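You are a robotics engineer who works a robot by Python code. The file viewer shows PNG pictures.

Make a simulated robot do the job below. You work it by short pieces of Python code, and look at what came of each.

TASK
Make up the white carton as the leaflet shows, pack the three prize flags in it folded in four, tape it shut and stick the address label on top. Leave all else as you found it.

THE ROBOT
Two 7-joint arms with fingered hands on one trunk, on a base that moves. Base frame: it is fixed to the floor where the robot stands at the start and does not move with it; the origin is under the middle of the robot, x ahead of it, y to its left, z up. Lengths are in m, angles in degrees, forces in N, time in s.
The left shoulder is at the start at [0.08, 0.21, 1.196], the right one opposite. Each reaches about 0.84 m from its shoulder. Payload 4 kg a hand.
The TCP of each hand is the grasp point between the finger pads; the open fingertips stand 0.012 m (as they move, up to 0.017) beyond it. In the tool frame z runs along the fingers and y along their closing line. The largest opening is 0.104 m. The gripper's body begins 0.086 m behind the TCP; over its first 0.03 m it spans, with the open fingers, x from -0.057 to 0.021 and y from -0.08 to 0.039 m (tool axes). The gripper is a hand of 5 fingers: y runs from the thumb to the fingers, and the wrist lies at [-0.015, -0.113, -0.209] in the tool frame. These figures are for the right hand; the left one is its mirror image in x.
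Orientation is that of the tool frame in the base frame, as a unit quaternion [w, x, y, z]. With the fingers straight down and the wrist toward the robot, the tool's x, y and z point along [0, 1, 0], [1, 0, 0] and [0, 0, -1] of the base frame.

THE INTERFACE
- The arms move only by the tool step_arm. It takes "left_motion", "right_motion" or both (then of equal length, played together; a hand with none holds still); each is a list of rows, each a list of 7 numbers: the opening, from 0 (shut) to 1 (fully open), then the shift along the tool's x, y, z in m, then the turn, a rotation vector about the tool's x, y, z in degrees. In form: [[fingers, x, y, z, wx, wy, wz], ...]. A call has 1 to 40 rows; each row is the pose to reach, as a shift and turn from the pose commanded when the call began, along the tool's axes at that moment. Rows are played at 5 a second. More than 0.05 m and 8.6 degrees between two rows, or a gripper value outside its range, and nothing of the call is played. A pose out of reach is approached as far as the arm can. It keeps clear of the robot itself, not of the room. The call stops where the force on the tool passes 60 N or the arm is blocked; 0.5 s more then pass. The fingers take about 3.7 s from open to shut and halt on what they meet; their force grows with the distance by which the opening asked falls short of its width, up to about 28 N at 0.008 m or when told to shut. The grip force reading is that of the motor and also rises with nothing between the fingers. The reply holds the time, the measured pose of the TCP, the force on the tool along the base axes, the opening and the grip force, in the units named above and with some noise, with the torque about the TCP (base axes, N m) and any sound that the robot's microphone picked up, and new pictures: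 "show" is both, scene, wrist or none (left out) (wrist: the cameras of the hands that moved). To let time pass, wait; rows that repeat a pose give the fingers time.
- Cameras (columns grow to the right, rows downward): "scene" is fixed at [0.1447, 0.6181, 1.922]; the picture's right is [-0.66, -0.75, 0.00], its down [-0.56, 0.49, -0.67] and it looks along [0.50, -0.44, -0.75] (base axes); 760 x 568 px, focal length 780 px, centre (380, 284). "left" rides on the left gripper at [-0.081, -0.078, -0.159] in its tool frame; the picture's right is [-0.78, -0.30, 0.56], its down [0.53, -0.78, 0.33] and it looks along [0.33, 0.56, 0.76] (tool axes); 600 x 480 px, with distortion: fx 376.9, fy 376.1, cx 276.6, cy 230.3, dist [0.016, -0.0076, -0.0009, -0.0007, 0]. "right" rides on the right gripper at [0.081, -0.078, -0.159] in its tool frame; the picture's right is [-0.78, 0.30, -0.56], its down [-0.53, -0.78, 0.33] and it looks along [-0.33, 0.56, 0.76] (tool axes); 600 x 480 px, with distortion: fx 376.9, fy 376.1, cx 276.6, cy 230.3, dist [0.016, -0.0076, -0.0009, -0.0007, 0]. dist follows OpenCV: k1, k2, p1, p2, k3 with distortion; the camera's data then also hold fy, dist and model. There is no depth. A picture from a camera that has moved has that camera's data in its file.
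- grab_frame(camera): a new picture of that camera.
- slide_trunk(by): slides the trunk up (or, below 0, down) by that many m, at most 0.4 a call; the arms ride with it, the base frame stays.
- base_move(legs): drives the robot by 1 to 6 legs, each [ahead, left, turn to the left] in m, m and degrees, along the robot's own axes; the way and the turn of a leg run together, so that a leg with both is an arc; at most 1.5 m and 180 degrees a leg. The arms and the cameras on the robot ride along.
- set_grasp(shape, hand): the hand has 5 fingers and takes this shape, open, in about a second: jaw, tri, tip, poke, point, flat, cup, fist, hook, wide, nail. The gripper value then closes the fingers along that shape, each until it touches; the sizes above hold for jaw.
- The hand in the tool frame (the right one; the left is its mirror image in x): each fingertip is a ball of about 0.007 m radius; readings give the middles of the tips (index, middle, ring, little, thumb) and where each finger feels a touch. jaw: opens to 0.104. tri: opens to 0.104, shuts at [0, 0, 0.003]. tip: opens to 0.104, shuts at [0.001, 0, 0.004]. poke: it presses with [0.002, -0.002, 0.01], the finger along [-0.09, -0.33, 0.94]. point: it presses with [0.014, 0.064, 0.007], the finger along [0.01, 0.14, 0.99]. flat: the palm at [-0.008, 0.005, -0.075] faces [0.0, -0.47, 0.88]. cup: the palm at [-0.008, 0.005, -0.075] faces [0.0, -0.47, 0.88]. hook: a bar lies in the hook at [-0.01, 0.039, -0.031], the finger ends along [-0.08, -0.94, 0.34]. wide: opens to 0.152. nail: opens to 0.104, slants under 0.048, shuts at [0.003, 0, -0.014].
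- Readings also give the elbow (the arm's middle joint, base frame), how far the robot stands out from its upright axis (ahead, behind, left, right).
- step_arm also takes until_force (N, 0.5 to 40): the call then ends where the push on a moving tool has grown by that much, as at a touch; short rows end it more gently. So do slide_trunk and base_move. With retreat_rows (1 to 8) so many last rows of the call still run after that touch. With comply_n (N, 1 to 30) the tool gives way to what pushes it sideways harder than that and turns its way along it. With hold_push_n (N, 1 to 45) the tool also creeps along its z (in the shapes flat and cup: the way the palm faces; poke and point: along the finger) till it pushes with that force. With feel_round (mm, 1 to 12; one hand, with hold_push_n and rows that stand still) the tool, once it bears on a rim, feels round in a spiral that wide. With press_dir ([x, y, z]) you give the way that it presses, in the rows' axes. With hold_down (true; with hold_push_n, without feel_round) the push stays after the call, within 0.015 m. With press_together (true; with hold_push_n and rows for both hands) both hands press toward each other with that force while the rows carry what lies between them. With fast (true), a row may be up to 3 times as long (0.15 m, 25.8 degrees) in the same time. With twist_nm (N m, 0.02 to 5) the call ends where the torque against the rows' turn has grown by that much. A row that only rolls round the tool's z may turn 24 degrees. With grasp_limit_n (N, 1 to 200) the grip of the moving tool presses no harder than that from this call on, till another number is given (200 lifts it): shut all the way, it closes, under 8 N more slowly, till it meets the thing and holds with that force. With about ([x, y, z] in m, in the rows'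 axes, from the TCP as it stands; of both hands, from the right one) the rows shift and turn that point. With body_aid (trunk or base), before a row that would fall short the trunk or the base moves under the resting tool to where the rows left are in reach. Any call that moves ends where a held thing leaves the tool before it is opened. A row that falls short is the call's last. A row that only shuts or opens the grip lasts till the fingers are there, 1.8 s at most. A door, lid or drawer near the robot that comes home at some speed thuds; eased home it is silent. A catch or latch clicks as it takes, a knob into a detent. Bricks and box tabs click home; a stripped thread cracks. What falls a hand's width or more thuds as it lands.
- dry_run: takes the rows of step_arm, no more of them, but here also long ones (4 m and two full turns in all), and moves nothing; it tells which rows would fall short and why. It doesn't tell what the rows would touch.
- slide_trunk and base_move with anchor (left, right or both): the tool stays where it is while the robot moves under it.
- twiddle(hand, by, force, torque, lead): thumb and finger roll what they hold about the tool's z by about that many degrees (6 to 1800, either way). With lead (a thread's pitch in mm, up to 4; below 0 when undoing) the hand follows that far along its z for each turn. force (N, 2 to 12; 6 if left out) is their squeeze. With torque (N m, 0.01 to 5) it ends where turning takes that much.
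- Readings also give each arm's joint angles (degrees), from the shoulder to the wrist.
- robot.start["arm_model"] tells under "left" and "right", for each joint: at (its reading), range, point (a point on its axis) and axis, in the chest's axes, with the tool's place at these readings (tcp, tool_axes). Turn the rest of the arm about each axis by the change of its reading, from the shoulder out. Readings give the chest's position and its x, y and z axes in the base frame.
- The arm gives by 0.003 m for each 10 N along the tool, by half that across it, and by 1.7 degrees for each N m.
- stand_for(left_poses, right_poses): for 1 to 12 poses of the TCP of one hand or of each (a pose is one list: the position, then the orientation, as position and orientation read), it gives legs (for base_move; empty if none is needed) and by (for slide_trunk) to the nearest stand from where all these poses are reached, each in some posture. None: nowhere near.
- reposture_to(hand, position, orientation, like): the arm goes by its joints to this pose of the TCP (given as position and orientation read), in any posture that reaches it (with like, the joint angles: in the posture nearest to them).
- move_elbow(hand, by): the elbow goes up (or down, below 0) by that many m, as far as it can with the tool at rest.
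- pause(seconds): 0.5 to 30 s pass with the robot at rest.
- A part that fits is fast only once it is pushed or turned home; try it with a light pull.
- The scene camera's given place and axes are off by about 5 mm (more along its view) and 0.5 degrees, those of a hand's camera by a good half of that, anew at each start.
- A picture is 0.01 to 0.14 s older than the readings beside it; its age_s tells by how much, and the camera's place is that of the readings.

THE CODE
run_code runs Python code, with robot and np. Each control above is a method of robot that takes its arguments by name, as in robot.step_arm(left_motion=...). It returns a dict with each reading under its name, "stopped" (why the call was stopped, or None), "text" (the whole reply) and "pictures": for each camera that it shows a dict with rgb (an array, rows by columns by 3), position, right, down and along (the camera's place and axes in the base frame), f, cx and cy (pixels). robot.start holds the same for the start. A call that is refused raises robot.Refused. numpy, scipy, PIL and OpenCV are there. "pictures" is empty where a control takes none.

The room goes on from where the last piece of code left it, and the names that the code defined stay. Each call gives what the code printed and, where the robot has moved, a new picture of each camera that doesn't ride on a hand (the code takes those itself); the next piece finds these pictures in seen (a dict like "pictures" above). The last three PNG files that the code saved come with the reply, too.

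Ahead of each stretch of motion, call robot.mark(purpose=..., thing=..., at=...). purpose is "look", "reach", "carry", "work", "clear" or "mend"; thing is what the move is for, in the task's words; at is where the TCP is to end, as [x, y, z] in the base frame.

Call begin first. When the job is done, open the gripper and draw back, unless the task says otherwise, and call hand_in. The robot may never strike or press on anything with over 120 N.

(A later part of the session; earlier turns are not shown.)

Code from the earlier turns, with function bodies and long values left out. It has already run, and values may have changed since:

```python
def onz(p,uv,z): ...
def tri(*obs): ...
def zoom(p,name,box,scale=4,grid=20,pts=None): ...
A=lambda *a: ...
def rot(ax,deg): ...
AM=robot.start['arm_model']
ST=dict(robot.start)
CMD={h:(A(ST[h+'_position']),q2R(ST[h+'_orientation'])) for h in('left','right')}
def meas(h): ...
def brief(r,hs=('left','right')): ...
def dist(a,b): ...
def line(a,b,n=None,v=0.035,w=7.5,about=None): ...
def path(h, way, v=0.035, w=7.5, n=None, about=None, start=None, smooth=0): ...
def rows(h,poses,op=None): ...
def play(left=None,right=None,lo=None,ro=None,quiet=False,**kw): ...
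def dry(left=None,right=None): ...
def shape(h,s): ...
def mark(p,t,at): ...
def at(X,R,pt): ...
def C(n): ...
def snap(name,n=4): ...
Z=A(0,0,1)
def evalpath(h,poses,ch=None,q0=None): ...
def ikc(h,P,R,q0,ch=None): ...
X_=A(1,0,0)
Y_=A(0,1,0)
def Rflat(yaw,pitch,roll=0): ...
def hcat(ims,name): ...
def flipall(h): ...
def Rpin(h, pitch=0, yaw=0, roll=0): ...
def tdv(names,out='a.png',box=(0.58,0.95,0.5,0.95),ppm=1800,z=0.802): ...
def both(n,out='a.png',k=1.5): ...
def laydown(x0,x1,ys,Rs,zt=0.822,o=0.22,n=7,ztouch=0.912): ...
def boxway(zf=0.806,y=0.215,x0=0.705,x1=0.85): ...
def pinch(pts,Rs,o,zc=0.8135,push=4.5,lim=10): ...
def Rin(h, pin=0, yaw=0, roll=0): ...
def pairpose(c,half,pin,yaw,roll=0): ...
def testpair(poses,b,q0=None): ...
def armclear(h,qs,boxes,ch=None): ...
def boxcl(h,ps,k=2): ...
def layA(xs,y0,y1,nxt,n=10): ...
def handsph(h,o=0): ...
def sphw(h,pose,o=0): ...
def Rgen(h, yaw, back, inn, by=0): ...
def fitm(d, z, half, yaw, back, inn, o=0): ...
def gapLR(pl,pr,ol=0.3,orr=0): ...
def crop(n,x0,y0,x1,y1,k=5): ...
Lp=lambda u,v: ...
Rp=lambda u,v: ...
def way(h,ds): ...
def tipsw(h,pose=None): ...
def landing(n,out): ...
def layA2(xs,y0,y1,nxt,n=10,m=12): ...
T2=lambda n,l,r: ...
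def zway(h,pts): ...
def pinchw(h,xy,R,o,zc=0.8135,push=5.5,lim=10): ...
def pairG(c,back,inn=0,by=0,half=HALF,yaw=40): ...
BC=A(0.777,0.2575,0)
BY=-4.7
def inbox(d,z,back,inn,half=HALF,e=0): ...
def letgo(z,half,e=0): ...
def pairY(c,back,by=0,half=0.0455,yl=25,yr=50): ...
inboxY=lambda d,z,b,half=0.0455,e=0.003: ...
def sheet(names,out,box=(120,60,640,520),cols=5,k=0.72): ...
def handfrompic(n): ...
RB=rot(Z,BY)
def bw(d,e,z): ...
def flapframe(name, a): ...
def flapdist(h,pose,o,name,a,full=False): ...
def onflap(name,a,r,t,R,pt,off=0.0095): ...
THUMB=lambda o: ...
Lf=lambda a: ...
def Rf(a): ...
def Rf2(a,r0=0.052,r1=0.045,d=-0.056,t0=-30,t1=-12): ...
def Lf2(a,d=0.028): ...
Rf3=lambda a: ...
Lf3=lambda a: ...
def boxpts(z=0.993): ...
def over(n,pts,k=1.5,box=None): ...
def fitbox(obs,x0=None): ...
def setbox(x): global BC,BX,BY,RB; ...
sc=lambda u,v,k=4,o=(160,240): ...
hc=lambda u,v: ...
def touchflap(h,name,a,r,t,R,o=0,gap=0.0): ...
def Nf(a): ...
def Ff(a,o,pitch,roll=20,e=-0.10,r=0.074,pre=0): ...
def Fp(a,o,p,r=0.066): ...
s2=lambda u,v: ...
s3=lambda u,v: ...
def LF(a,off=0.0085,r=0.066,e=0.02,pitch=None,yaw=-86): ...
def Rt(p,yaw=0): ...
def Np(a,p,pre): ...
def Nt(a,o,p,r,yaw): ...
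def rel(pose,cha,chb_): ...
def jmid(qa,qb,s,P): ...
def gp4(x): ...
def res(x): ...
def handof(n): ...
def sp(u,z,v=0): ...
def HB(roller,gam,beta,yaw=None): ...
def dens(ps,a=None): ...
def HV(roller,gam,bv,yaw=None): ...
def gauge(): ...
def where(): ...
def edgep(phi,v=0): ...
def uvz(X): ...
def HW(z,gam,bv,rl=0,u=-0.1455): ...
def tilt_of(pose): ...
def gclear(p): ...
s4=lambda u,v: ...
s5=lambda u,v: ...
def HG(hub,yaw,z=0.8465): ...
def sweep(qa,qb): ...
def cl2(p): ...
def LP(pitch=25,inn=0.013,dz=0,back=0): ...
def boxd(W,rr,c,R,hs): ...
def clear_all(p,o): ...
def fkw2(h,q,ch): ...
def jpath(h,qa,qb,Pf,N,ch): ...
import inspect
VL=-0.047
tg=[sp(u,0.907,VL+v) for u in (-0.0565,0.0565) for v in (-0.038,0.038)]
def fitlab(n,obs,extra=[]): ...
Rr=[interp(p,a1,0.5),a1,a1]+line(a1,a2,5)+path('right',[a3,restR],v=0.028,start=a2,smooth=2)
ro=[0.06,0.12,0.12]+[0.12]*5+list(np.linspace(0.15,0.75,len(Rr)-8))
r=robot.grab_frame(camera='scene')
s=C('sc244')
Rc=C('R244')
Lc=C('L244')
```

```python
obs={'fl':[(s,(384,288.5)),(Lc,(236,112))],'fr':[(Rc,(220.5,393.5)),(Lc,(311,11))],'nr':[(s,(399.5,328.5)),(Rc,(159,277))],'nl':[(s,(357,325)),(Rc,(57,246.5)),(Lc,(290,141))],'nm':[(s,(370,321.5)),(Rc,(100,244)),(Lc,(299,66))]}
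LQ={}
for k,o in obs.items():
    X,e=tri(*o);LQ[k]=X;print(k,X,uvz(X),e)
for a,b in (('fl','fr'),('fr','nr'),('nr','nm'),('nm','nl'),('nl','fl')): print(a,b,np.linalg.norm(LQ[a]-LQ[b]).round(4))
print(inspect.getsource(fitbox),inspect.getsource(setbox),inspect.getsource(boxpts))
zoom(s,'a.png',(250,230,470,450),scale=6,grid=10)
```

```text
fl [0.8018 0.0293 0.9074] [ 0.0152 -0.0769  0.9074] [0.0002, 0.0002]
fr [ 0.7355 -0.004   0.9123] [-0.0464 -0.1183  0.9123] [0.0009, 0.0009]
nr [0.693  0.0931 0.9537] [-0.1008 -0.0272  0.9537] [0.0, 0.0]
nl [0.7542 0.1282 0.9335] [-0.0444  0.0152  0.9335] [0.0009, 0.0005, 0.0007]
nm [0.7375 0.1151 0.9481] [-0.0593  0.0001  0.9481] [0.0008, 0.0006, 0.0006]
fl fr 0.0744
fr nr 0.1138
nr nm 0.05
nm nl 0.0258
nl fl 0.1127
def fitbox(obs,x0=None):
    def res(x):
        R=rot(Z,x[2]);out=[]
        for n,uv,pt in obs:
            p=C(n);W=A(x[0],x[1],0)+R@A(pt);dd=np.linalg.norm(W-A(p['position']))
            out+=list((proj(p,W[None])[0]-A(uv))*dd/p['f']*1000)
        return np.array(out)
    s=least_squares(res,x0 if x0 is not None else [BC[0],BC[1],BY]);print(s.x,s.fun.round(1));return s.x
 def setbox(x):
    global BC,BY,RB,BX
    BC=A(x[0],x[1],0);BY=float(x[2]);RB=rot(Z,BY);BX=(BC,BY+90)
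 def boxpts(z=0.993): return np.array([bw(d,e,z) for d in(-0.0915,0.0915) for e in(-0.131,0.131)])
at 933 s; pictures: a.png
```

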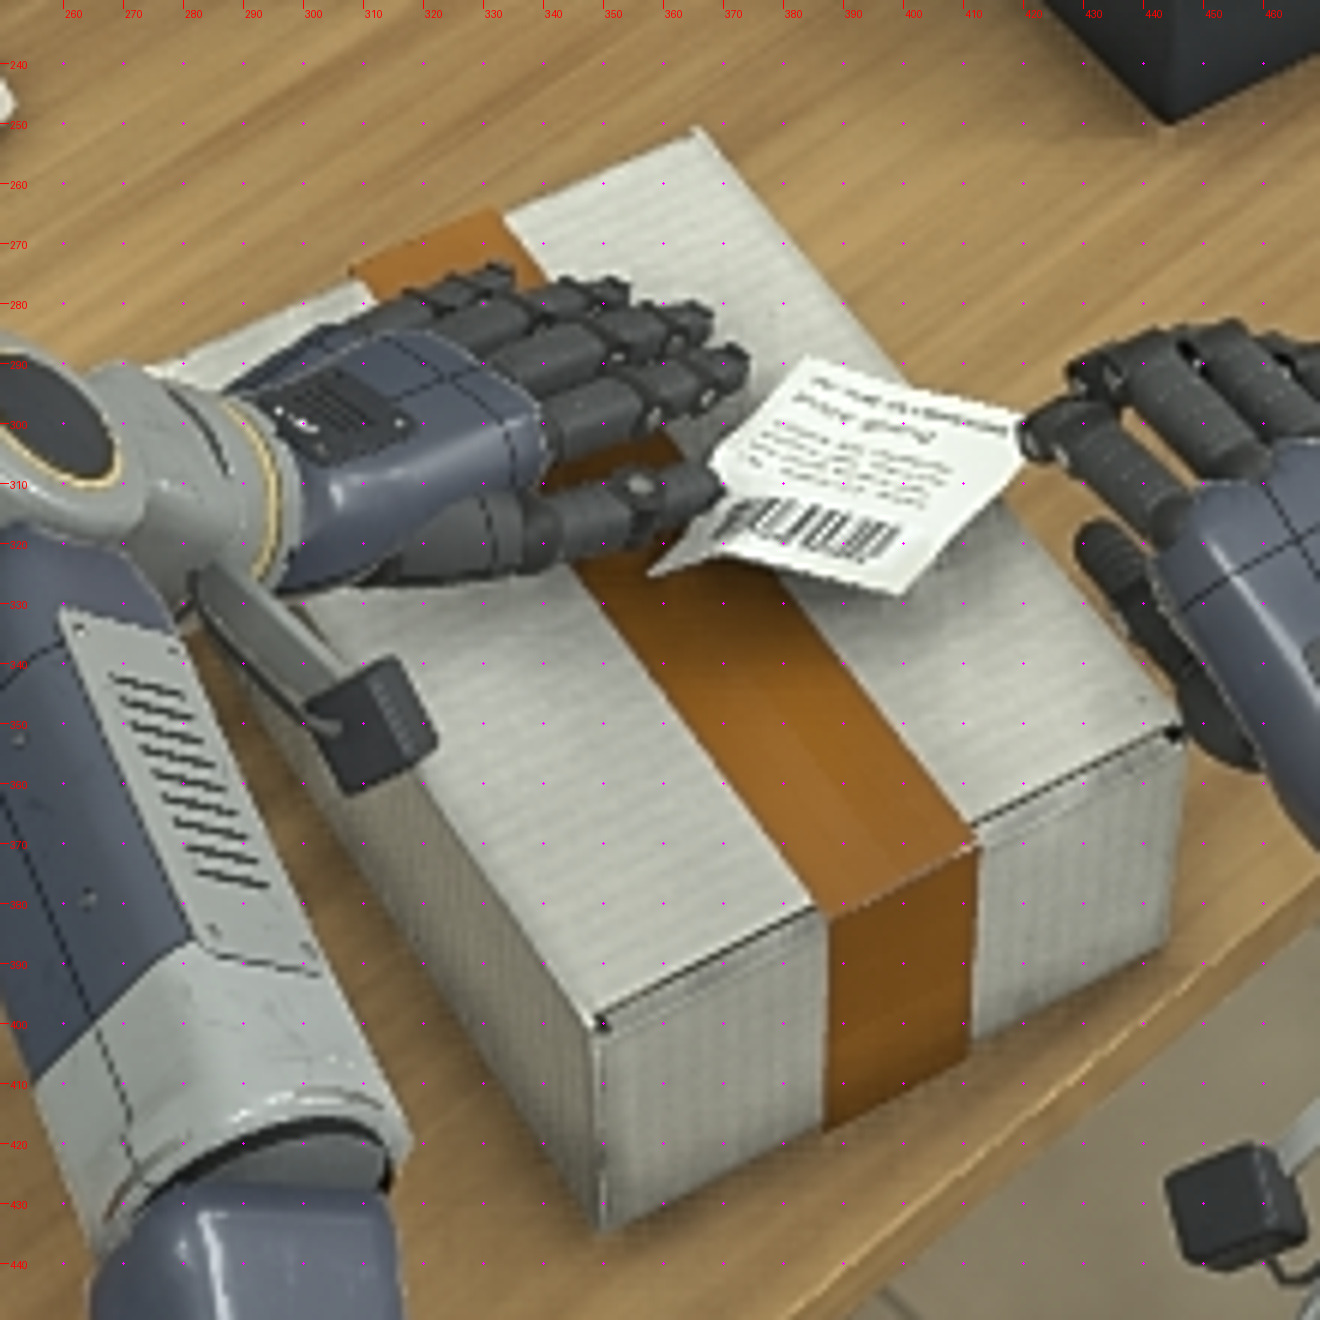

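```python
x=fitbox([('sc244',(365.5,250.3),(-0.0915,-0.131,0.906)),('sc244',(347.5,400.5),(0.0915,0.131,0.905)),('sc244',(447.5,352),(-0.0915,0.131,0.905)),('sc244',(349.5,435),(0.0915,0.131,0.7995)),('sc244',(444,387),(-0.0915,0.131,0.7995))])
setbox(x);SY=BY-90;US=rot(Z,SY)@X_;VS=rot(Z,SY)@Y_
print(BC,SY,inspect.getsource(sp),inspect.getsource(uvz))
for k,X in LQ.items(): print(k,uvz(X))
for nm,uv in (('redge',(173,358)),('redge',(192,410)),('tapeR',(90,320)),('tapeR',(62.5,410))): print(nm,uvz(onz(Rc,uv,0.907)))
print(boxpts(0.7995))
print('table edge',onz(s,(382,449.5),0.7995),onz(s,(469,377),0.7995))
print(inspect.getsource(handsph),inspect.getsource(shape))
```

```text
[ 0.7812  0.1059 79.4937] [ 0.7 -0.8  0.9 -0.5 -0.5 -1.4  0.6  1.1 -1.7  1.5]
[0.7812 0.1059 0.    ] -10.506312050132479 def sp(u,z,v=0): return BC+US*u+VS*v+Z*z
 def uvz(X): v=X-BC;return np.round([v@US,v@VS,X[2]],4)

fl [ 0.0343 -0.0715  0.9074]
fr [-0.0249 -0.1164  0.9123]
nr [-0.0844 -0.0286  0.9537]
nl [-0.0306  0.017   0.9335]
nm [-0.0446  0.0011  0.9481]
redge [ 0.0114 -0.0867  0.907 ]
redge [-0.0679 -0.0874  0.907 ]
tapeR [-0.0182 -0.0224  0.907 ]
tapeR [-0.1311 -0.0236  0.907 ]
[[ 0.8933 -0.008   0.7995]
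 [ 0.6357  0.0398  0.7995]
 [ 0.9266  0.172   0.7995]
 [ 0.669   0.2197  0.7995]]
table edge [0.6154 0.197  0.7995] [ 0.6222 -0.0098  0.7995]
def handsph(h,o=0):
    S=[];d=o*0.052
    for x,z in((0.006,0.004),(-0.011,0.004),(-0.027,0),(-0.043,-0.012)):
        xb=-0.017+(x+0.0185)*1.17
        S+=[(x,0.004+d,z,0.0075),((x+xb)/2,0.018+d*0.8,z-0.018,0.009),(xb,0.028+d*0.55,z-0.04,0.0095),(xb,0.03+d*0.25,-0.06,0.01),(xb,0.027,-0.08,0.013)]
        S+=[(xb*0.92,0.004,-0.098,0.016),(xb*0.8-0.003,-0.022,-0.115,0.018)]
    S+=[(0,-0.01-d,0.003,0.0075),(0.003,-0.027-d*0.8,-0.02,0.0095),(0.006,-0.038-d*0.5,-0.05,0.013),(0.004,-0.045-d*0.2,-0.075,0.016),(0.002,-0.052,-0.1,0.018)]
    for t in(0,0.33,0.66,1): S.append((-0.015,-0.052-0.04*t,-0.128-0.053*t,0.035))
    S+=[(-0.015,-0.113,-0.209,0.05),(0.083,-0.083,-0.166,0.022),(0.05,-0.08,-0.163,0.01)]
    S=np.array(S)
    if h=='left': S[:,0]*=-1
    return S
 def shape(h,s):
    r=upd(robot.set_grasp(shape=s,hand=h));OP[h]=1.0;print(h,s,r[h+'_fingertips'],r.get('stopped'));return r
at 933 s; pictures: none, as the robot has not moved
```

```python
Pl,Rl=meas('left')
LT={k:Rl.T@(X-Pl) for k,X in LQ.items()}
THB=A(-0.0412,0.0564,-0.0466)
FLATL=np.array([[-0.0121,0.0959,-0.0253],[0.0104,0.1061,-0.0197],[0.0333,0.0973,-0.024],[0.0549,0.077,-0.0378],THB])
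print('thumb',uvz(Pl+Rl@THB))
for yaw,pit,roll in ((-28,6,0),(-28,6,5),(-28,6,-5),(-26,10,5)):
    R2=Rflat(yaw,pit,roll);p2=at(sp(-0.019,0.925,-0.008),R2,THB)
    print(yaw,pit,roll,{k:uvz(p2[0]+R2@q).round(3).tolist() for k,q in LT.items()})
    print('   tips',[uvz(p2[0]+R2@t).round(3).tolist() for t in FLATL])
    mm,ee,els,qs=evalpath('left',line(CMD['left'],p2,6));print('   ',mm,ee,qs[-1].round(0),els[-1])
FLATR=FLATL*A(-1,1,1);MIDR=FLATR[1]
for yaw in (40,55,70):
    R3=Rflat(yaw,12);p3=at(sp(0.02,0.914,-0.05),R3,MIDR)
    mm,ee,els,qs=evalpath('right',line(CMD['right'],p3,8));print(yaw,mm,ee,qs[-1].round(0),els[-1],dist(CMD['right'],p3))
    print('   tips',[uvz(p3[0]+R3@t).round(3).tolist() for t in FLATR])
```

```text
thumb [-0.0066 -0.0107  0.9271]
-28 6 0 {'fl': [0.057, -0.011, 0.92], 'fr': [0.057, -0.085, 0.929], 'nr': [-0.055, -0.08, 0.95], 'nl': [-0.056, -0.011, 0.925], 'nm': [-0.054, -0.031, 0.941]}
   tips [[0.032, 0.006, 0.92], [0.05, 0.024, 0.919], [0.048, 0.049, 0.919], [0.031, 0.077, 0.925], [-0.019, -0.008, 0.925]]
    47.26972816516508 5.661727062955568e-06 [ 50.  10. -54. 100.  22. -48. -16.] [0.3214 0.3317 0.9135]
-28 6 5 {'fl': [0.057, -0.012, 0.921], 'fr': [0.056, -0.086, 0.924], 'nr': [-0.056, -0.081, 0.942], 'nl': [-0.056, -0.011, 0.924], 'nm': [-0.055, -0.032, 0.938]}
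   tips [[0.032, 0.006, 0.923], [0.05, 0.024, 0.923], [0.048, 0.049, 0.926], [0.032, 0.076, 0.933], [-0.019, -0.008, 0.925]]
    46.37810369826917 5.8313307905644116e-06 [ 49.  10. -54. 101.  18. -48. -17.] [0.3226 0.3324 0.9137]
-28 6 -5 {'fl': [0.056, -0.011, 0.918], 'fr': [0.058, -0.084, 0.933], 'nr': [-0.054, -0.078, 0.956], 'nl': [-0.056, -0.011, 0.926], 'nm': [-0.054, -0.03, 0.944]}
   tips [[0.032, 0.006, 0.918], [0.05, 0.024, 0.914], [0.047, 0.049, 0.913], [0.03, 0.077, 0.916], [-0.019, -0.008, 0.925]]
    47.43634607788378 5.489166809586871e-06 [ 50.   9. -53.  99.  27. -48. -16.] [0.3202 0.3308 0.9133]
-26 10 5 {'fl': [0.056, -0.009, 0.916], 'fr': [0.059, -0.083, 0.918], 'nr': [-0.052, -0.083, 0.943], 'nl': [-0.056, -0.012, 0.926], 'nm': [-0.053, -0.033, 0.94]}
   tips [[0.032, 0.008, 0.92], [0.049, 0.026, 0.919], [0.046, 0.051, 0.923], [0.029, 0.078, 0.931], [-0.019, -0.008, 0.925]]
    45.04472206691989 6.105765866030274e-06 [ 48.  13. -56. 102.  14. -54.  -9.] [0.3353 0.3411 0.916 ]
40 1.4210854715202004e-14 0.1001627858452599 [-107.  -33.   63.  100.  164.   15. -140.] [ 0.2339 -0.2895  0.9649] (np.float64(0.12271082727009265), np.float64(67.58524665551562))
   tips [[-0.005, -0.044, 0.917], [0.02, -0.05, 0.914], [0.032, -0.072, 0.916], [0.033, -0.104, 0.923], [-0.055, -0.06, 0.926]]
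55 1.4210854715202004e-14 0.10525009696272496 [-107.  -20.   90.   97.   65.  -42.  -58.] [ 0.2236 -0.2251  0.931 ] (np.float64(0.13637710067741862), np.float64(78.25225016189052))
   tips [[-0.005, -0.051, 0.917], [0.02, -0.05, 0.914], [0.037, -0.068, 0.916], [0.047, -0.098, 0.923], [-0.05, -0.079, 0.926]]
70 1.4210854715202004e-14 0.14418317227442184 [-107.  -27.   90.   94.   80.  -45.  -74.] [ 0.2274 -0.256   0.9447] (np.float64(0.1525333473941428), np.float64(89.98683966031693))
   tips [[-0.004, -0.058, 0.917], [0.02, -0.05, 0.914], [0.041, -0.063, 0.916], [0.058, -0.09, 0.923], [-0.04, -0.096, 0.926]]
at 933 s; pictures: none, as the robot has not moved
```

```python
print(A(AM['right']['range']))
rng=np.random.default_rng(0)
for yaw in (40,55,70):
    R3=Rflat(yaw,12);p3=at(sp(0.02,0.914,-0.05),R3,MIDR);sol=[]
    for i in range(12):
        rg=A(AM['right']['range']);q0=rg[:,0]+(rg[:,1]-rg[:,0])*rng.uniform(0.2,0.8,7)
        for _ in range(3): q0,e,a,el=ikc('right',p3[0],p3[1],q0)
        if e<0.001 and a<0.5: sol.append((round(np.min(np.minimum(q0-rg[:,0],rg[:,1]-q0))),q0.round(0).tolist(),el.round(2).tolist()))
    print(yaw)
    for so in sorted(sol,reverse=True)[:4]: print('  ',so)
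for yaw in (40,55):
    R3=Rflat(yaw,12);h3=at(sp(0.015,0.99,-0.14),R3,MIDR)
    w=(CMD['right'][0]+A(0.0,-0.08,0.04),CMD['right'][1])
    d=dry(right=path('right',[w,h3],smooth=2)+line(h3,at(sp(0.02,0.914,-0.05),R3,MIDR),4))
```

```text
[[-107.  107.]
 [ -66.  124.]
 [-147.  147.]
 [   2.  147.]
 [-164.  164.]
 [-115.  115.]
 [-172.  172.]]
40
   (59, [34.0, 32.0, -63.0, 88.0, 47.0, -52.0, -23.0], [0.33, -0.24, 0.95])
   (50, [0.0, 20.0, -13.0, 88.0, 37.0, -65.0, -39.0], [0.31, -0.14, 0.92])
   (50, [-0.0, 20.0, -13.0, 88.0, 36.0, -65.0, -39.0], [0.31, -0.14, 0.92])
   (48, [-12.0, 20.0, 3.0, 88.0, 34.0, -67.0, -42.0], [0.31, -0.12, 0.92])
55
   (67, [37.0, 53.0, -80.0, 75.0, 87.0, -45.0, -45.0], [0.38, -0.31, 1.03])
   (66, [37.0, 54.0, -81.0, 75.0, 88.0, -44.0, -45.0], [0.38, -0.31, 1.03])
   (40, [3.0, 30.0, -10.0, 75.0, 50.0, -75.0, -58.0], [0.36, -0.15, 0.94])
   (36, [-9.0, 30.0, 8.0, 75.0, 43.0, -79.0, -63.0], [0.36, -0.12, 0.94])
70
   (47, [29.0, 64.0, -84.0, 55.0, 117.0, -54.0, -74.0], [0.43, -0.3, 1.08])
   (38, [13.0, 45.0, -29.0, 55.0, 70.0, -77.0, -73.0], [0.41, -0.21, 0.99])
   (37, [12.0, 44.0, -27.0, 55.0, 69.0, -78.0, -73.0], [0.41, -0.2, 0.99])
   (32, [5.0, 43.0, -12.0, 55.0, 59.0, -83.0, -75.0], [0.41, -0.17, 0.98])
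right hand would fall short: row 7, 8, 9, 10, 11, 12, 13, 14, 15, 16 (row 7: joint 1, 5 at its end (1 is at the shoulder); short by 0.006 m and 5.0 degrees; another posture of the arm reaches the last pose; with body_aid the robot looks for a place from which the rows are in reach)
right fingertips at the last pose, as now bent (base frame): [[0.722, 0.015, 0.866], [0.733, 0.002, 0.866], [0.743, -0.011, 0.871], [0.751, -0.022, 0.883], [0.698, -0.012, 0.857]]
right hand would fall short: row 7, 8, 9, 10, 11, 12, 13, 14, 15, 16, 17 (row 7: joint 1, 5 at its end (1 is at the shoulder); short by 0.008 m and 6.0 degrees; another posture of the arm reaches the last pose; with body_aid the robot looks for a place from which the rows are in reach)
right fingertips at the last pose, as now bent (base frame): [[0.734, -0.001, 0.866], [0.748, -0.011, 0.866], [0.762, -0.021, 0.871], [0.772, -0.03, 0.883], [0.718, -0.034, 0.857]]
at 933 s; pictures: scene
```

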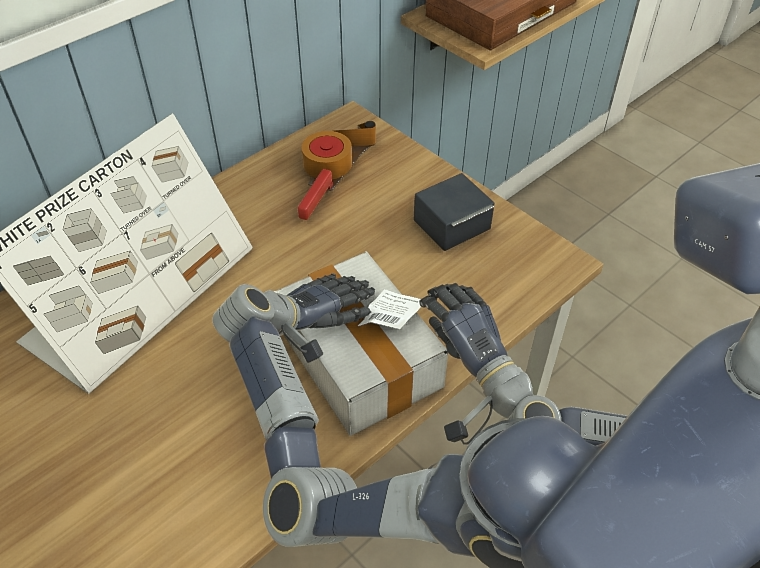

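```python
R3=Rflat(55,12);h3=at(sp(0.015,0.98,-0.12),R3,MIDR);p3=at(sp(0.02,0.914,-0.05),R3,MIDR)
print(h3[0])
Pc,Rc_=CMD['right']
cands={
 'a':[(A(0.72,-0.05,1.02),Rc_),(A(0.76,-0.14,1.02),Rc_),h3],
 'b':[(A(0.70,-0.04,1.03),Rpin('right',50,-10,0)),(A(0.74,-0.12,1.03),Rpin('right',30,10,0)),h3],
 'c':[(A(0.69,-0.02,1.02),Rpin('right',50,-10,-15)),(A(0.73,-0.10,1.02),Rpin('right',25,10,-25)),h3],
 'd':[(A(0.69,-0.02,1.02),Rpin('right',55,0,15)),(A(0.73,-0.10,1.02),Rpin('right',35,20,25)),h3],
 'e':[(A(0.69,-0.02,1.02),Rpin('right',45,-20,0)),(A(0.74,-0.10,1.0),Rflat(0,12)),h3],
}
for k,w in cands.items():
    rows_=path('right',w+[p3],smooth=2);print(k,len(rows_));
    rr=robot.dry_run(right_motion=rows('right',rows_));print(rr['text'].split('\n')[0][:200])
```

```text
[ 0.7101 -0.0879  0.9318]
a 19
every row is in reach
b 16
right hand would fall short: row 5, 6, 7, 8, 9, 10, 11, 12, 13, 14, 15, 16 (row 5: joint 5, 7 at its end (1 is at the shoulder); short by 0.014 m and 4.0 degrees; another posture of the arm reaches th
c 16
right hand would fall short: row 6, 7, 8, 9, 10, 11, 12, 13, 14, 15, 16 (row 6: joint 5, 7 at its end (1 is at the shoulder); short by 0.01 m and 4.0 degrees; another posture of the arm reaches the la
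d 17
right hand would fall short: row 5, 6, 7, 8, 9, 10, 11, 12, 13, 14, 15, 16, 17 (row 5: joint 5 at its end (1 is at the shoulder); short by 0.016 m and 6.0 degrees; another posture of the arm reaches t
e 18
right hand would fall short: row 7, 8, 9, 10, 11, 12, 13, 14, 15, 16, 17, 18 (row 7: joint 5, 7 at its end (1 is at the shoulder); short by 0.006 m and 3.0 degrees; another posture of the arm reaches
at 933 s; pictures: scene
```

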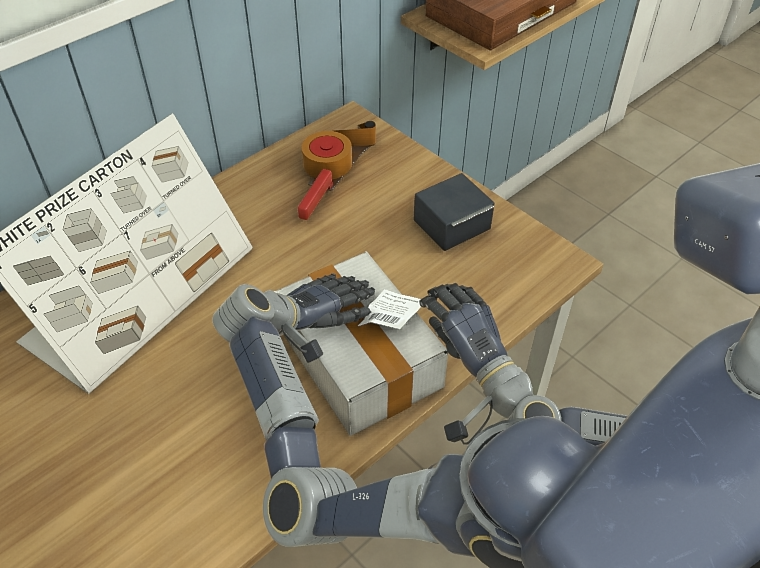

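```python
def flatsph(h):
    S=[];J=handsph('right',0)
    for t,xb in zip(FLATR[:4],(0.012,-0.008,-0.027,-0.046)):
        k=A(xb,0.027,-0.08)
        for a in (0,0.25,0.5,0.75,1): S.append((*(k+(t-k)*a),0.012-0.0045*a))
    k=A(0.012,-0.04,-0.1);t=FLATR[4]
    for a in (0,0.25,0.5,0.75,1): S.append((*(k+(t-k)*a),0.017-0.009*a))
    S+=[tuple(x) for x in J[[5,6,12,13,19,20,26,27]]]+[tuple(x) for x in J[33:]]
    S=np.array(S)
    if h=='left': S[:,0]*=-1
    return S
def WS(h,p,sh='flat',o=0):
    S=flatsph(h) if sh=='flat' else handsph(h,o);return p[0]+S[:,:3]@p[1].T,S[:,3]
def gap2(a,b): return round(float((np.linalg.norm(a[0][:,None]-b[0][None],axis=2)-a[1][:,None]-b[1][None]).min()),3)
def boxgap(a): 
    d=boxd(a[0],a[1],BC+Z*0.853,RB,A(0.092,0.132,0.054));return round(float(d.min()),3),int(d.argmin())
RL2=Rflat(-27.5,8,4)
hov2=at(sp(-0.019,0.938,-0.008),RL2,THB)
print({k:uvz(hov2[0]+RL2@q).round(3).tolist() for k,q in LT.items()})
c0=CMD['left'];up=(c0[0]+Z*0.028,c0[1])
Rr=path('right',cands['a'][:2]+[h3],smooth=2);n=len(Rr)
Lr=[c0]+line(c0,up,3)+line(up,hov2,n-4,about=THB)
for a,b in zip(Lr,Rr):
    wl=WS('left',a);wr=WS('right',b,'jaw',0.25)
    lab=np.array([a[0]+a[1]@q for q in LT.values()])
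    print(gap2(wl,wr),boxgap(wl),boxgap(wr),gap2((lab,np.zeros(5)),wr),lab[:,2].min().round(3))
print(gap2(WS('left',hov2),WS('right',h3)),gap2(WS('left',at(sp(-0.019,0.922,-0.008),RL2,THB)),WS('right',p3)),boxgap(WS('right',p3)))
d=dry(Lr,Rr)
```

```text
{'fl': [0.056, -0.011, 0.931], 'fr': [0.057, -0.085, 0.935], 'nr': [-0.055, -0.082, 0.957], 'nl': [-0.056, -0.011, 0.938], 'nm': [-0.054, -0.032, 0.953]}
0.115 (-0.007, 9) (0.048, 29) 0.072 0.904
0.128 (0.002, 9) (0.07, 29) 0.067 0.914
0.14 (0.011, 9) (0.093, 30) 0.071 0.923
0.153 (0.021, 9) (0.099, 38) 0.083 0.932
0.177 (0.02, 9) (0.097, 38) 0.104 0.932
0.196 (0.02, 9) (0.109, 38) 0.121 0.932
0.198 (0.02, 9) (0.128, 38) 0.128 0.932
0.195 (0.02, 9) (0.145, 38) 0.124 0.932
0.192 (0.02, 9) (0.149, 0) 0.115 0.932
0.189 (0.02, 9) (0.14, 0) 0.109 0.932
0.186 (0.02, 9) (0.13, 0) 0.105 0.932
0.179 (0.02, 9) (0.121, 0) 0.104 0.931
0.172 (0.02, 9) (0.112, 0) 0.106 0.931
0.166 (0.02, 9) (0.104, 0) 0.111 0.931
0.16 (0.019, 9) (0.096, 0) 0.1 0.931
0.155 (0.019, 9) (0.089, 1) 0.09 0.931
0.106 0.03 (-0.0, 9)
every row is in reach
left fingertips at the last pose, as now bent (base frame): [[0.815, 0.106, 0.936], [0.834, 0.121, 0.933], [0.837, 0.146, 0.936], [0.826, 0.176, 0.944], [0.76, 0.102, 0.939]]
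right fingertips at the last pose, as now bent (base frame): [[0.716, -0.069, 0.933], [0.73, -0.079, 0.933], [0.744, -0.089, 0.937], [0.754, -0.098, 0.949], [0.7, -0.102, 0.923]]
at 933 s; pictures: scene
```

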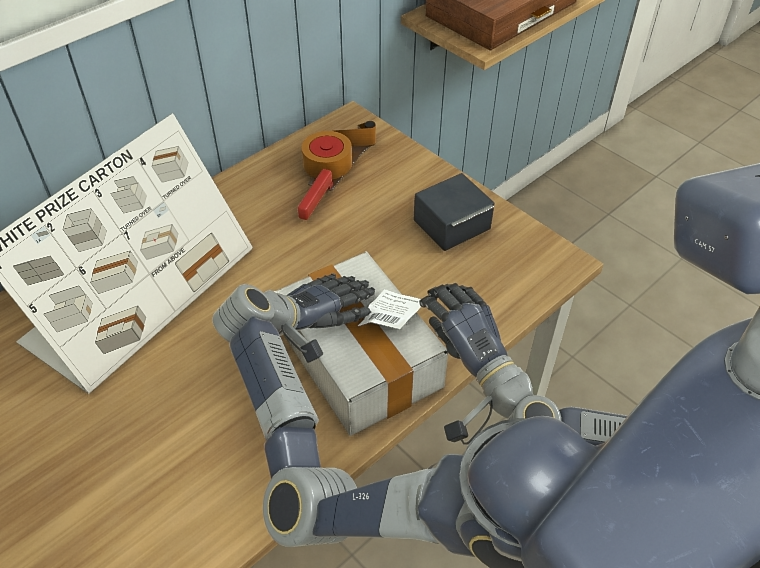

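```python
mark('mend','address label',hov2[0])
r=play(Lr,Rr,lo=1.0,ro=0.24)
print(ST['left_fingertips'])
shape('right','flat')
snap('sc245');snap('L245');snap('R245')
tg=[sp(u,0.907,VL+v) for u in (-0.0565,0.0565) for v in (-0.038,0.038)]
pr=[CMD['left'][0]+CMD['left'][1]@q for q in LT.values()]
hcat([over('L245',pr),over('R245',pr)],'a.png')
over('sc245',pr,k=6,box=(290,230,450,370)).save('b.png')
```

```text
t 940.5 stopped: None
  l P [0.7493 0.1591 0.8775] err [-0.4  0.1 -0.4] 0.1deg F [-3.0, -2.3, -0.6] T [0.1, -0.45, 0.43] open 0.0 gf 0.1 q [53, 14, -60, 103, 17, -53, -10]
  r P [ 0.7101 -0.0886  0.9318] err [-0.  -0.7  0. ] 0.4deg F [0.0, -2.1, 1.0] T [-0.02, 0.15, 0.26] open 0.0264 gf 0.0 q [44, 92, -115, 83, 153, -26, -71]
  | left_touch: [-, -, -, -, [-0.0403, 0.062, -0.0511]]
  | left joints allow a turn about the tool's z of: [210.0, -210.0]
  | right joints allow a turn about the tool's z of: [20.0, -130.0]
  | stops so far: 1, the hardest at 62 N
[[-0.0131, 0.0982, -0.0273], [0.0098, 0.1061, -0.0198], [0.0331, 0.0982, -0.0236], [0.0549, 0.077, -0.0378], [-0.0417, 0.0553, -0.0473]]
right flat [[0.0122, 0.0936, -0.0204], [-0.0103, 0.1002, -0.0124], [-0.0328, 0.0931, -0.019], [-0.0542, 0.0709, -0.0305], [0.0451, 0.0555, -0.0473]] None
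at 941 s; pictures: scene, a.png, b.png
```

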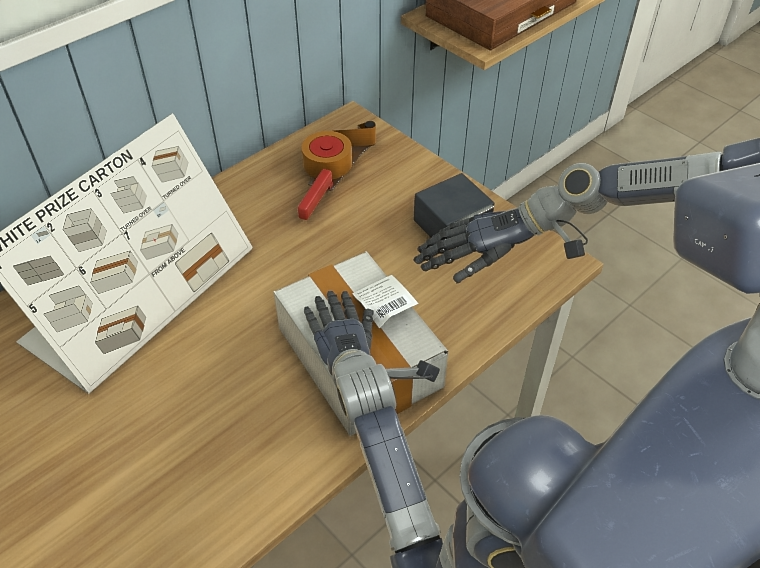

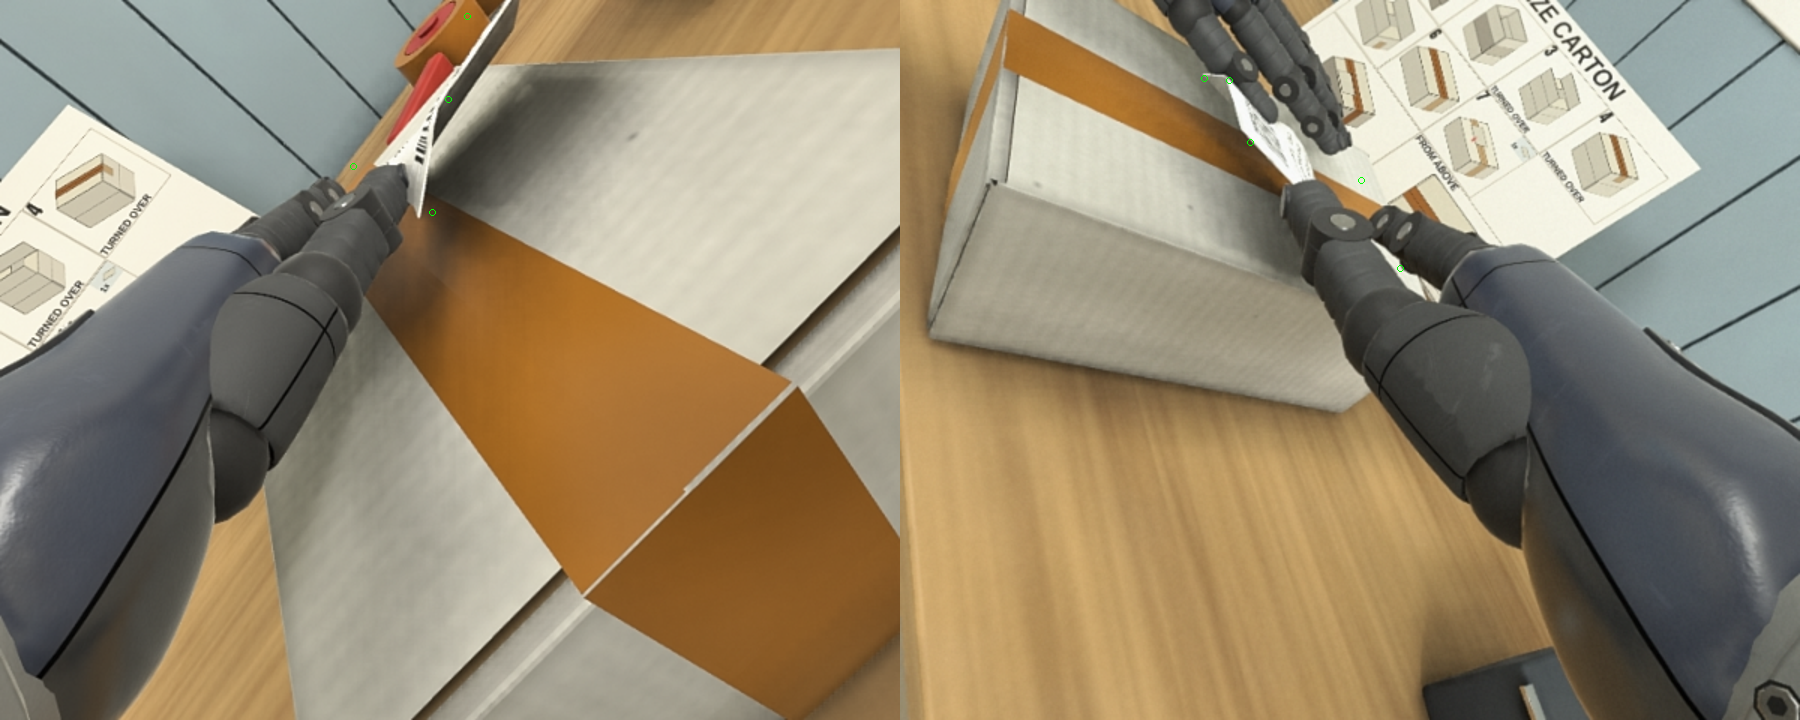

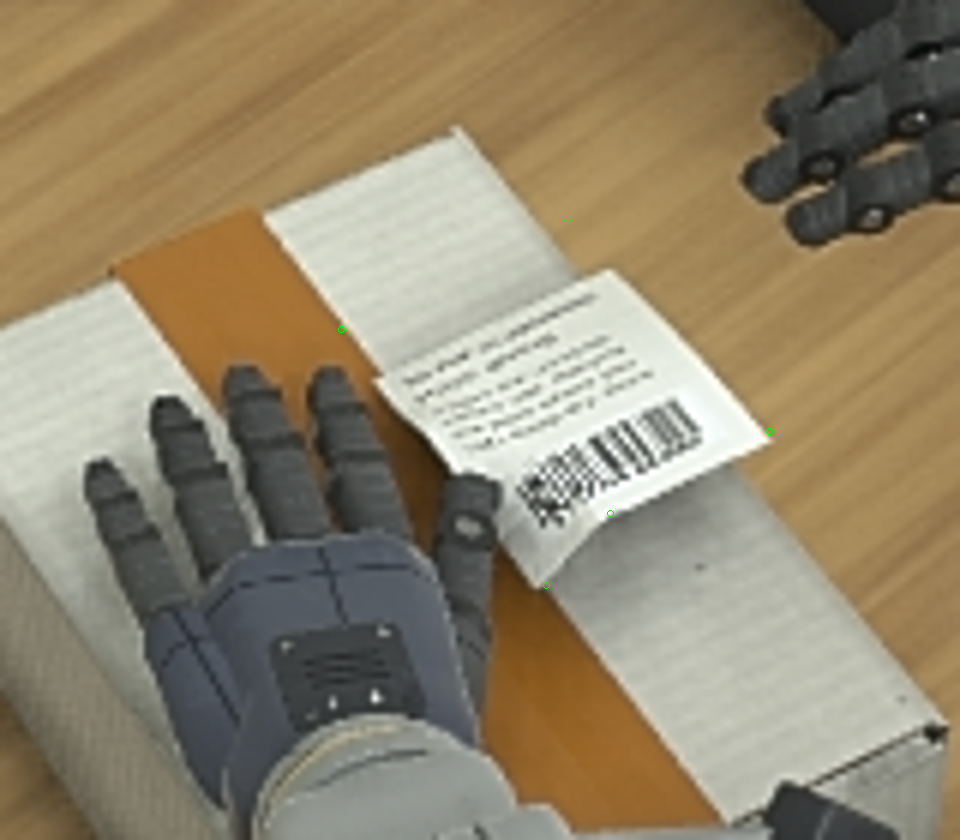

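```python
s=C('sc245');Rc=C('R245');Lc=C('L245')
zoom(s,'a.png',(340,265,430,340),scale=14,grid=10)
zoom(Rc,'b.png',(185,20,385,220),scale=6,grid=10)
zoom(Lc,'c.png',(220,0,370,170),scale=7,grid=10)
```

```text
at 941 s; pictures: a.png, b.png, c.png
```

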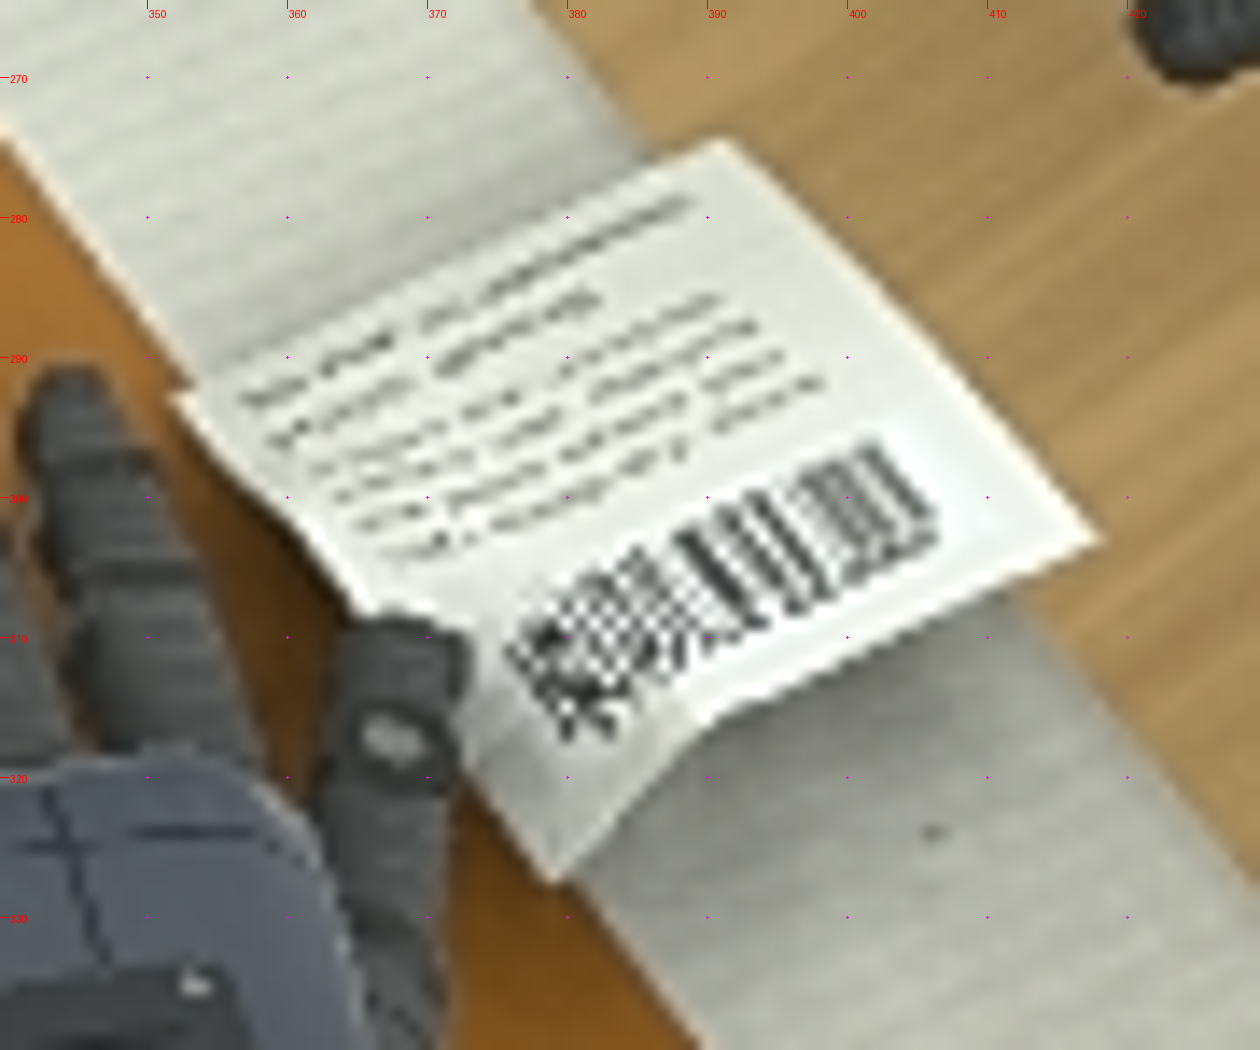

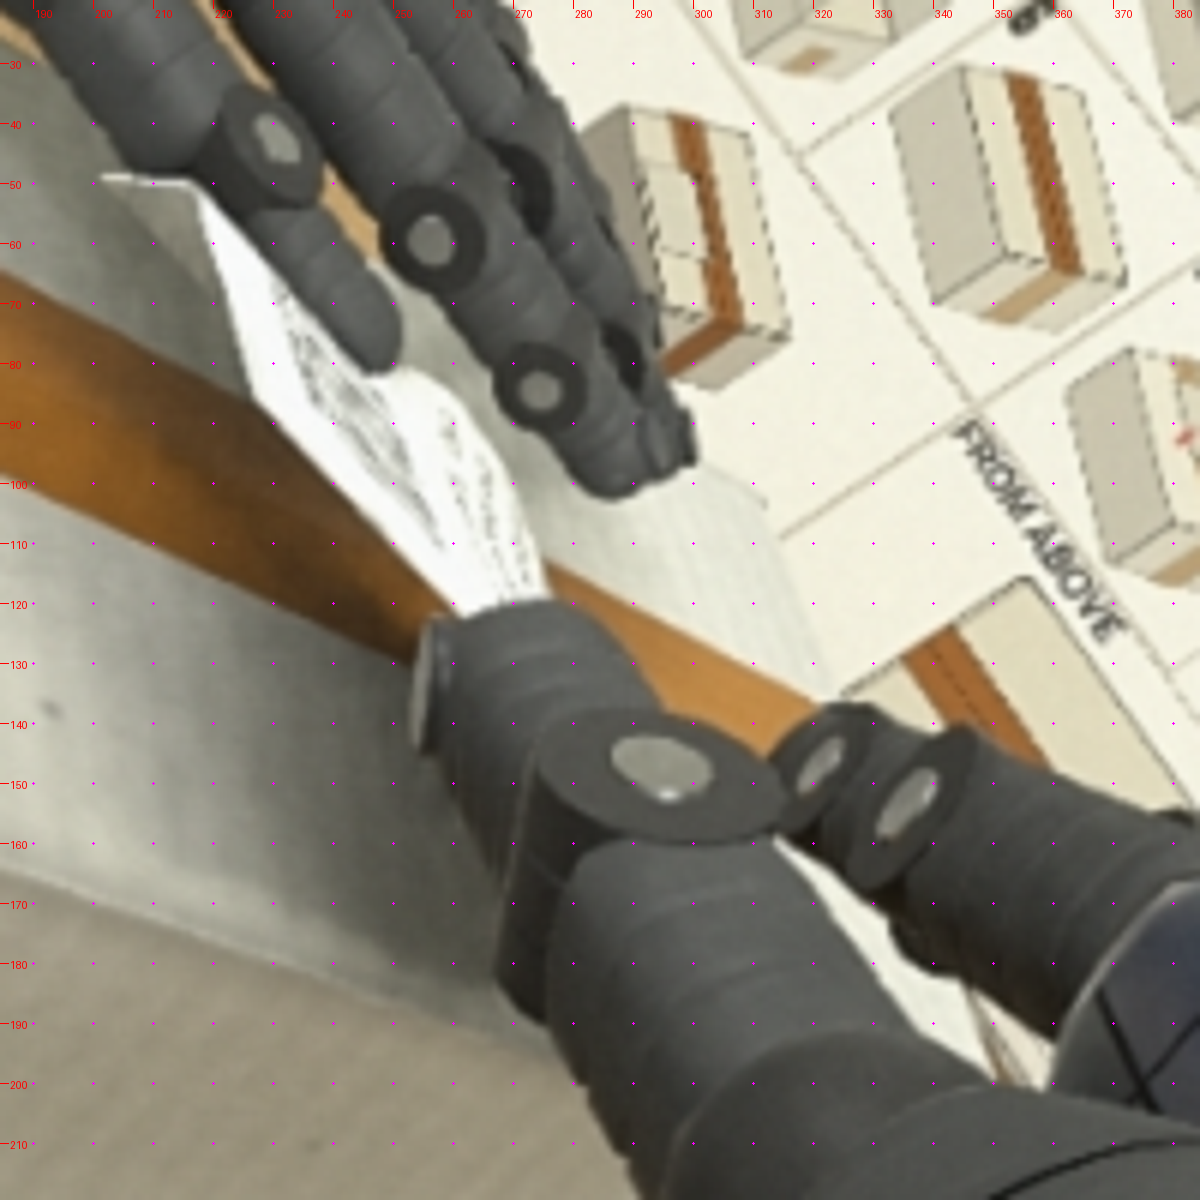

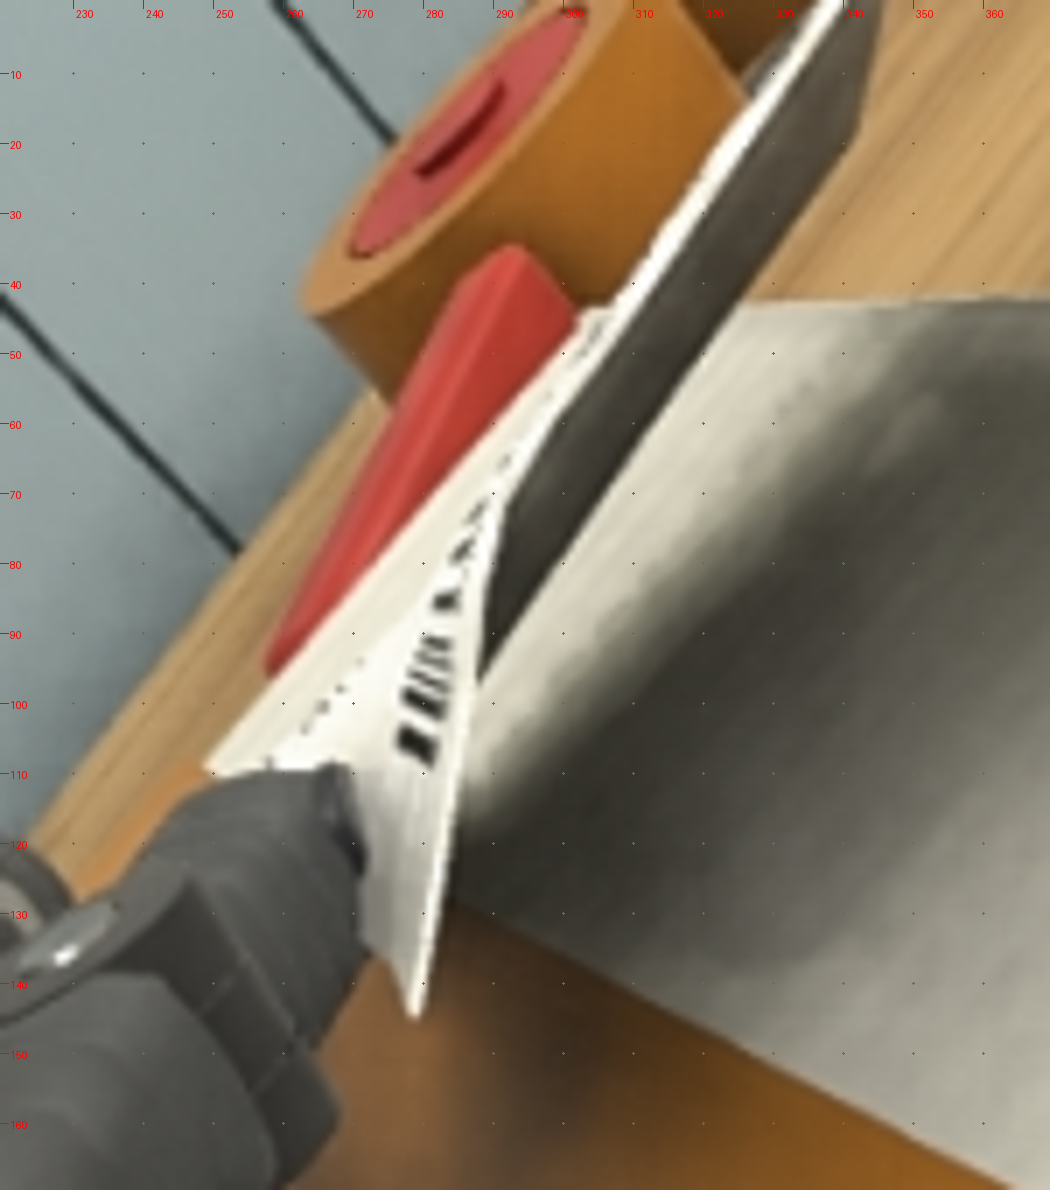

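```python
obs={'fl':[(s,(351.3,292.8)),(Lc,(248.5,109))],'fr':[(s,(391,274)),(Lc,(342,19))],'nr':[(s,(418.5,303.2)),(Rc,(226.5,86))],'nl':[(s,(379,328)),(Rc,(201.3,48.8)),(Lc,(278.8,145))],'nm':[(s,(390,316.3)),(Rc,(216.5,50)),(Lc,(291,72))]}
LQ={}
for k,o in obs.items():
    X,e=tri(*o);LQ[k]=X;print(k,X,uvz(X),e)
for a,b in (('fl','fr'),('fr','nr'),('nr','nm'),('nm','nl'),('nl','fl')): print(a,b,np.linalg.norm(LQ[a]-LQ[b]).round(4))
Pl,Rl=meas('left');print('thumb',uvz(Pl+Rl@THB),'touch',uvz(Pl+Rl@A(-0.0403,0.062,-0.0511)))
for nm,uv in (('redge',(325,43)),('redge',(599,32)),('tapeR',(300,138)),('tapeR',(528,256)),('tapeL',(245,202)),('tapeL',(389,398))): print(nm,uvz(onz(Lc,uv,0.907)))
```

```text
fl [0.817 0.086 0.929] [ 0.0388 -0.0131  0.929 ] [0.0032, 0.0032]
fr [0.8103 0.0058 0.9203] [ 0.0469 -0.0931  0.9203] [0.0001, 0.0001]
nr [0.7079 0.0385 0.9592] [-0.0598 -0.0796  0.9592] [0.0001, 0.0001]
nl [0.7242 0.1086 0.9388] [-0.0565 -0.0078  0.9388] [0.0005, 0.0007, 0.001]
nm [0.7216 0.0877 0.953 ] [-0.0552 -0.0288  0.953 ] [0.0001, 0.0007, 0.0007]
fl fr 0.0809
fr nr 0.1143
nr nm 0.0514
nm nl 0.0254
nl fl 0.0959
thumb [-0.0191 -0.0079  0.9377] touch [-0.0154 -0.0086  0.9439]
redge [ 0.0832 -0.0885  0.907 ]
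redge [-0.1    -0.0903  0.907 ]
tapeR [ 0.0076 -0.0221  0.907 ]
tapeR [-0.1333 -0.0244  0.907 ]
tapeL [0.0059 0.0246 0.907 ]
tapeL [-0.1345  0.0222  0.907 ]
at 941 s; pictures: none, as the robot has not moved
```

```python
RL2=Rflat(-24,8,5)
low2=at(sp(-0.018,0.9215,-0.011),RL2,THB)
print([uvz(low2[0]+RL2@t).round(3).tolist() for t in FLATL],boxgap(WS('left',low2)))
mark('mend','address label',low2[0])
r=play(left=line(CMD['left'],low2,4,about=THB),lo=1.0)
snap('sc246');snap('L246');snap('R246')
hcat([over('L246',tg),over('R246',tg)],'a.png')
zoom(C('sc246'),'b.png',(330,255,430,345),scale=12,grid=10,pts=tg)
```

```text
[[0.032, 0.007, 0.918], [0.049, 0.026, 0.918], [0.045, 0.05, 0.921], [0.027, 0.076, 0.929], [-0.018, -0.011, 0.922]] (0.003, 4)
t 943.3 stopped: None
  l P [0.7474 0.1566 0.8618] err [ 0.2  0.5 -0.4] 0.1deg F [-2.2, -2.0, 0.0] T [0.13, -0.1, 0.4] open 0.0 gf 0.0 q [52, 10, -60, 102, 10, -50, -6]
  | left_touch: [-, -, -, -, [-0.042, 0.0623, -0.0499]]
  | left joints allow a turn about the tool's z of: [210.0, -210.0]
  | stops so far: 1, the hardest at 62 N
at 944 s; pictures: scene, a.png, b.png
```

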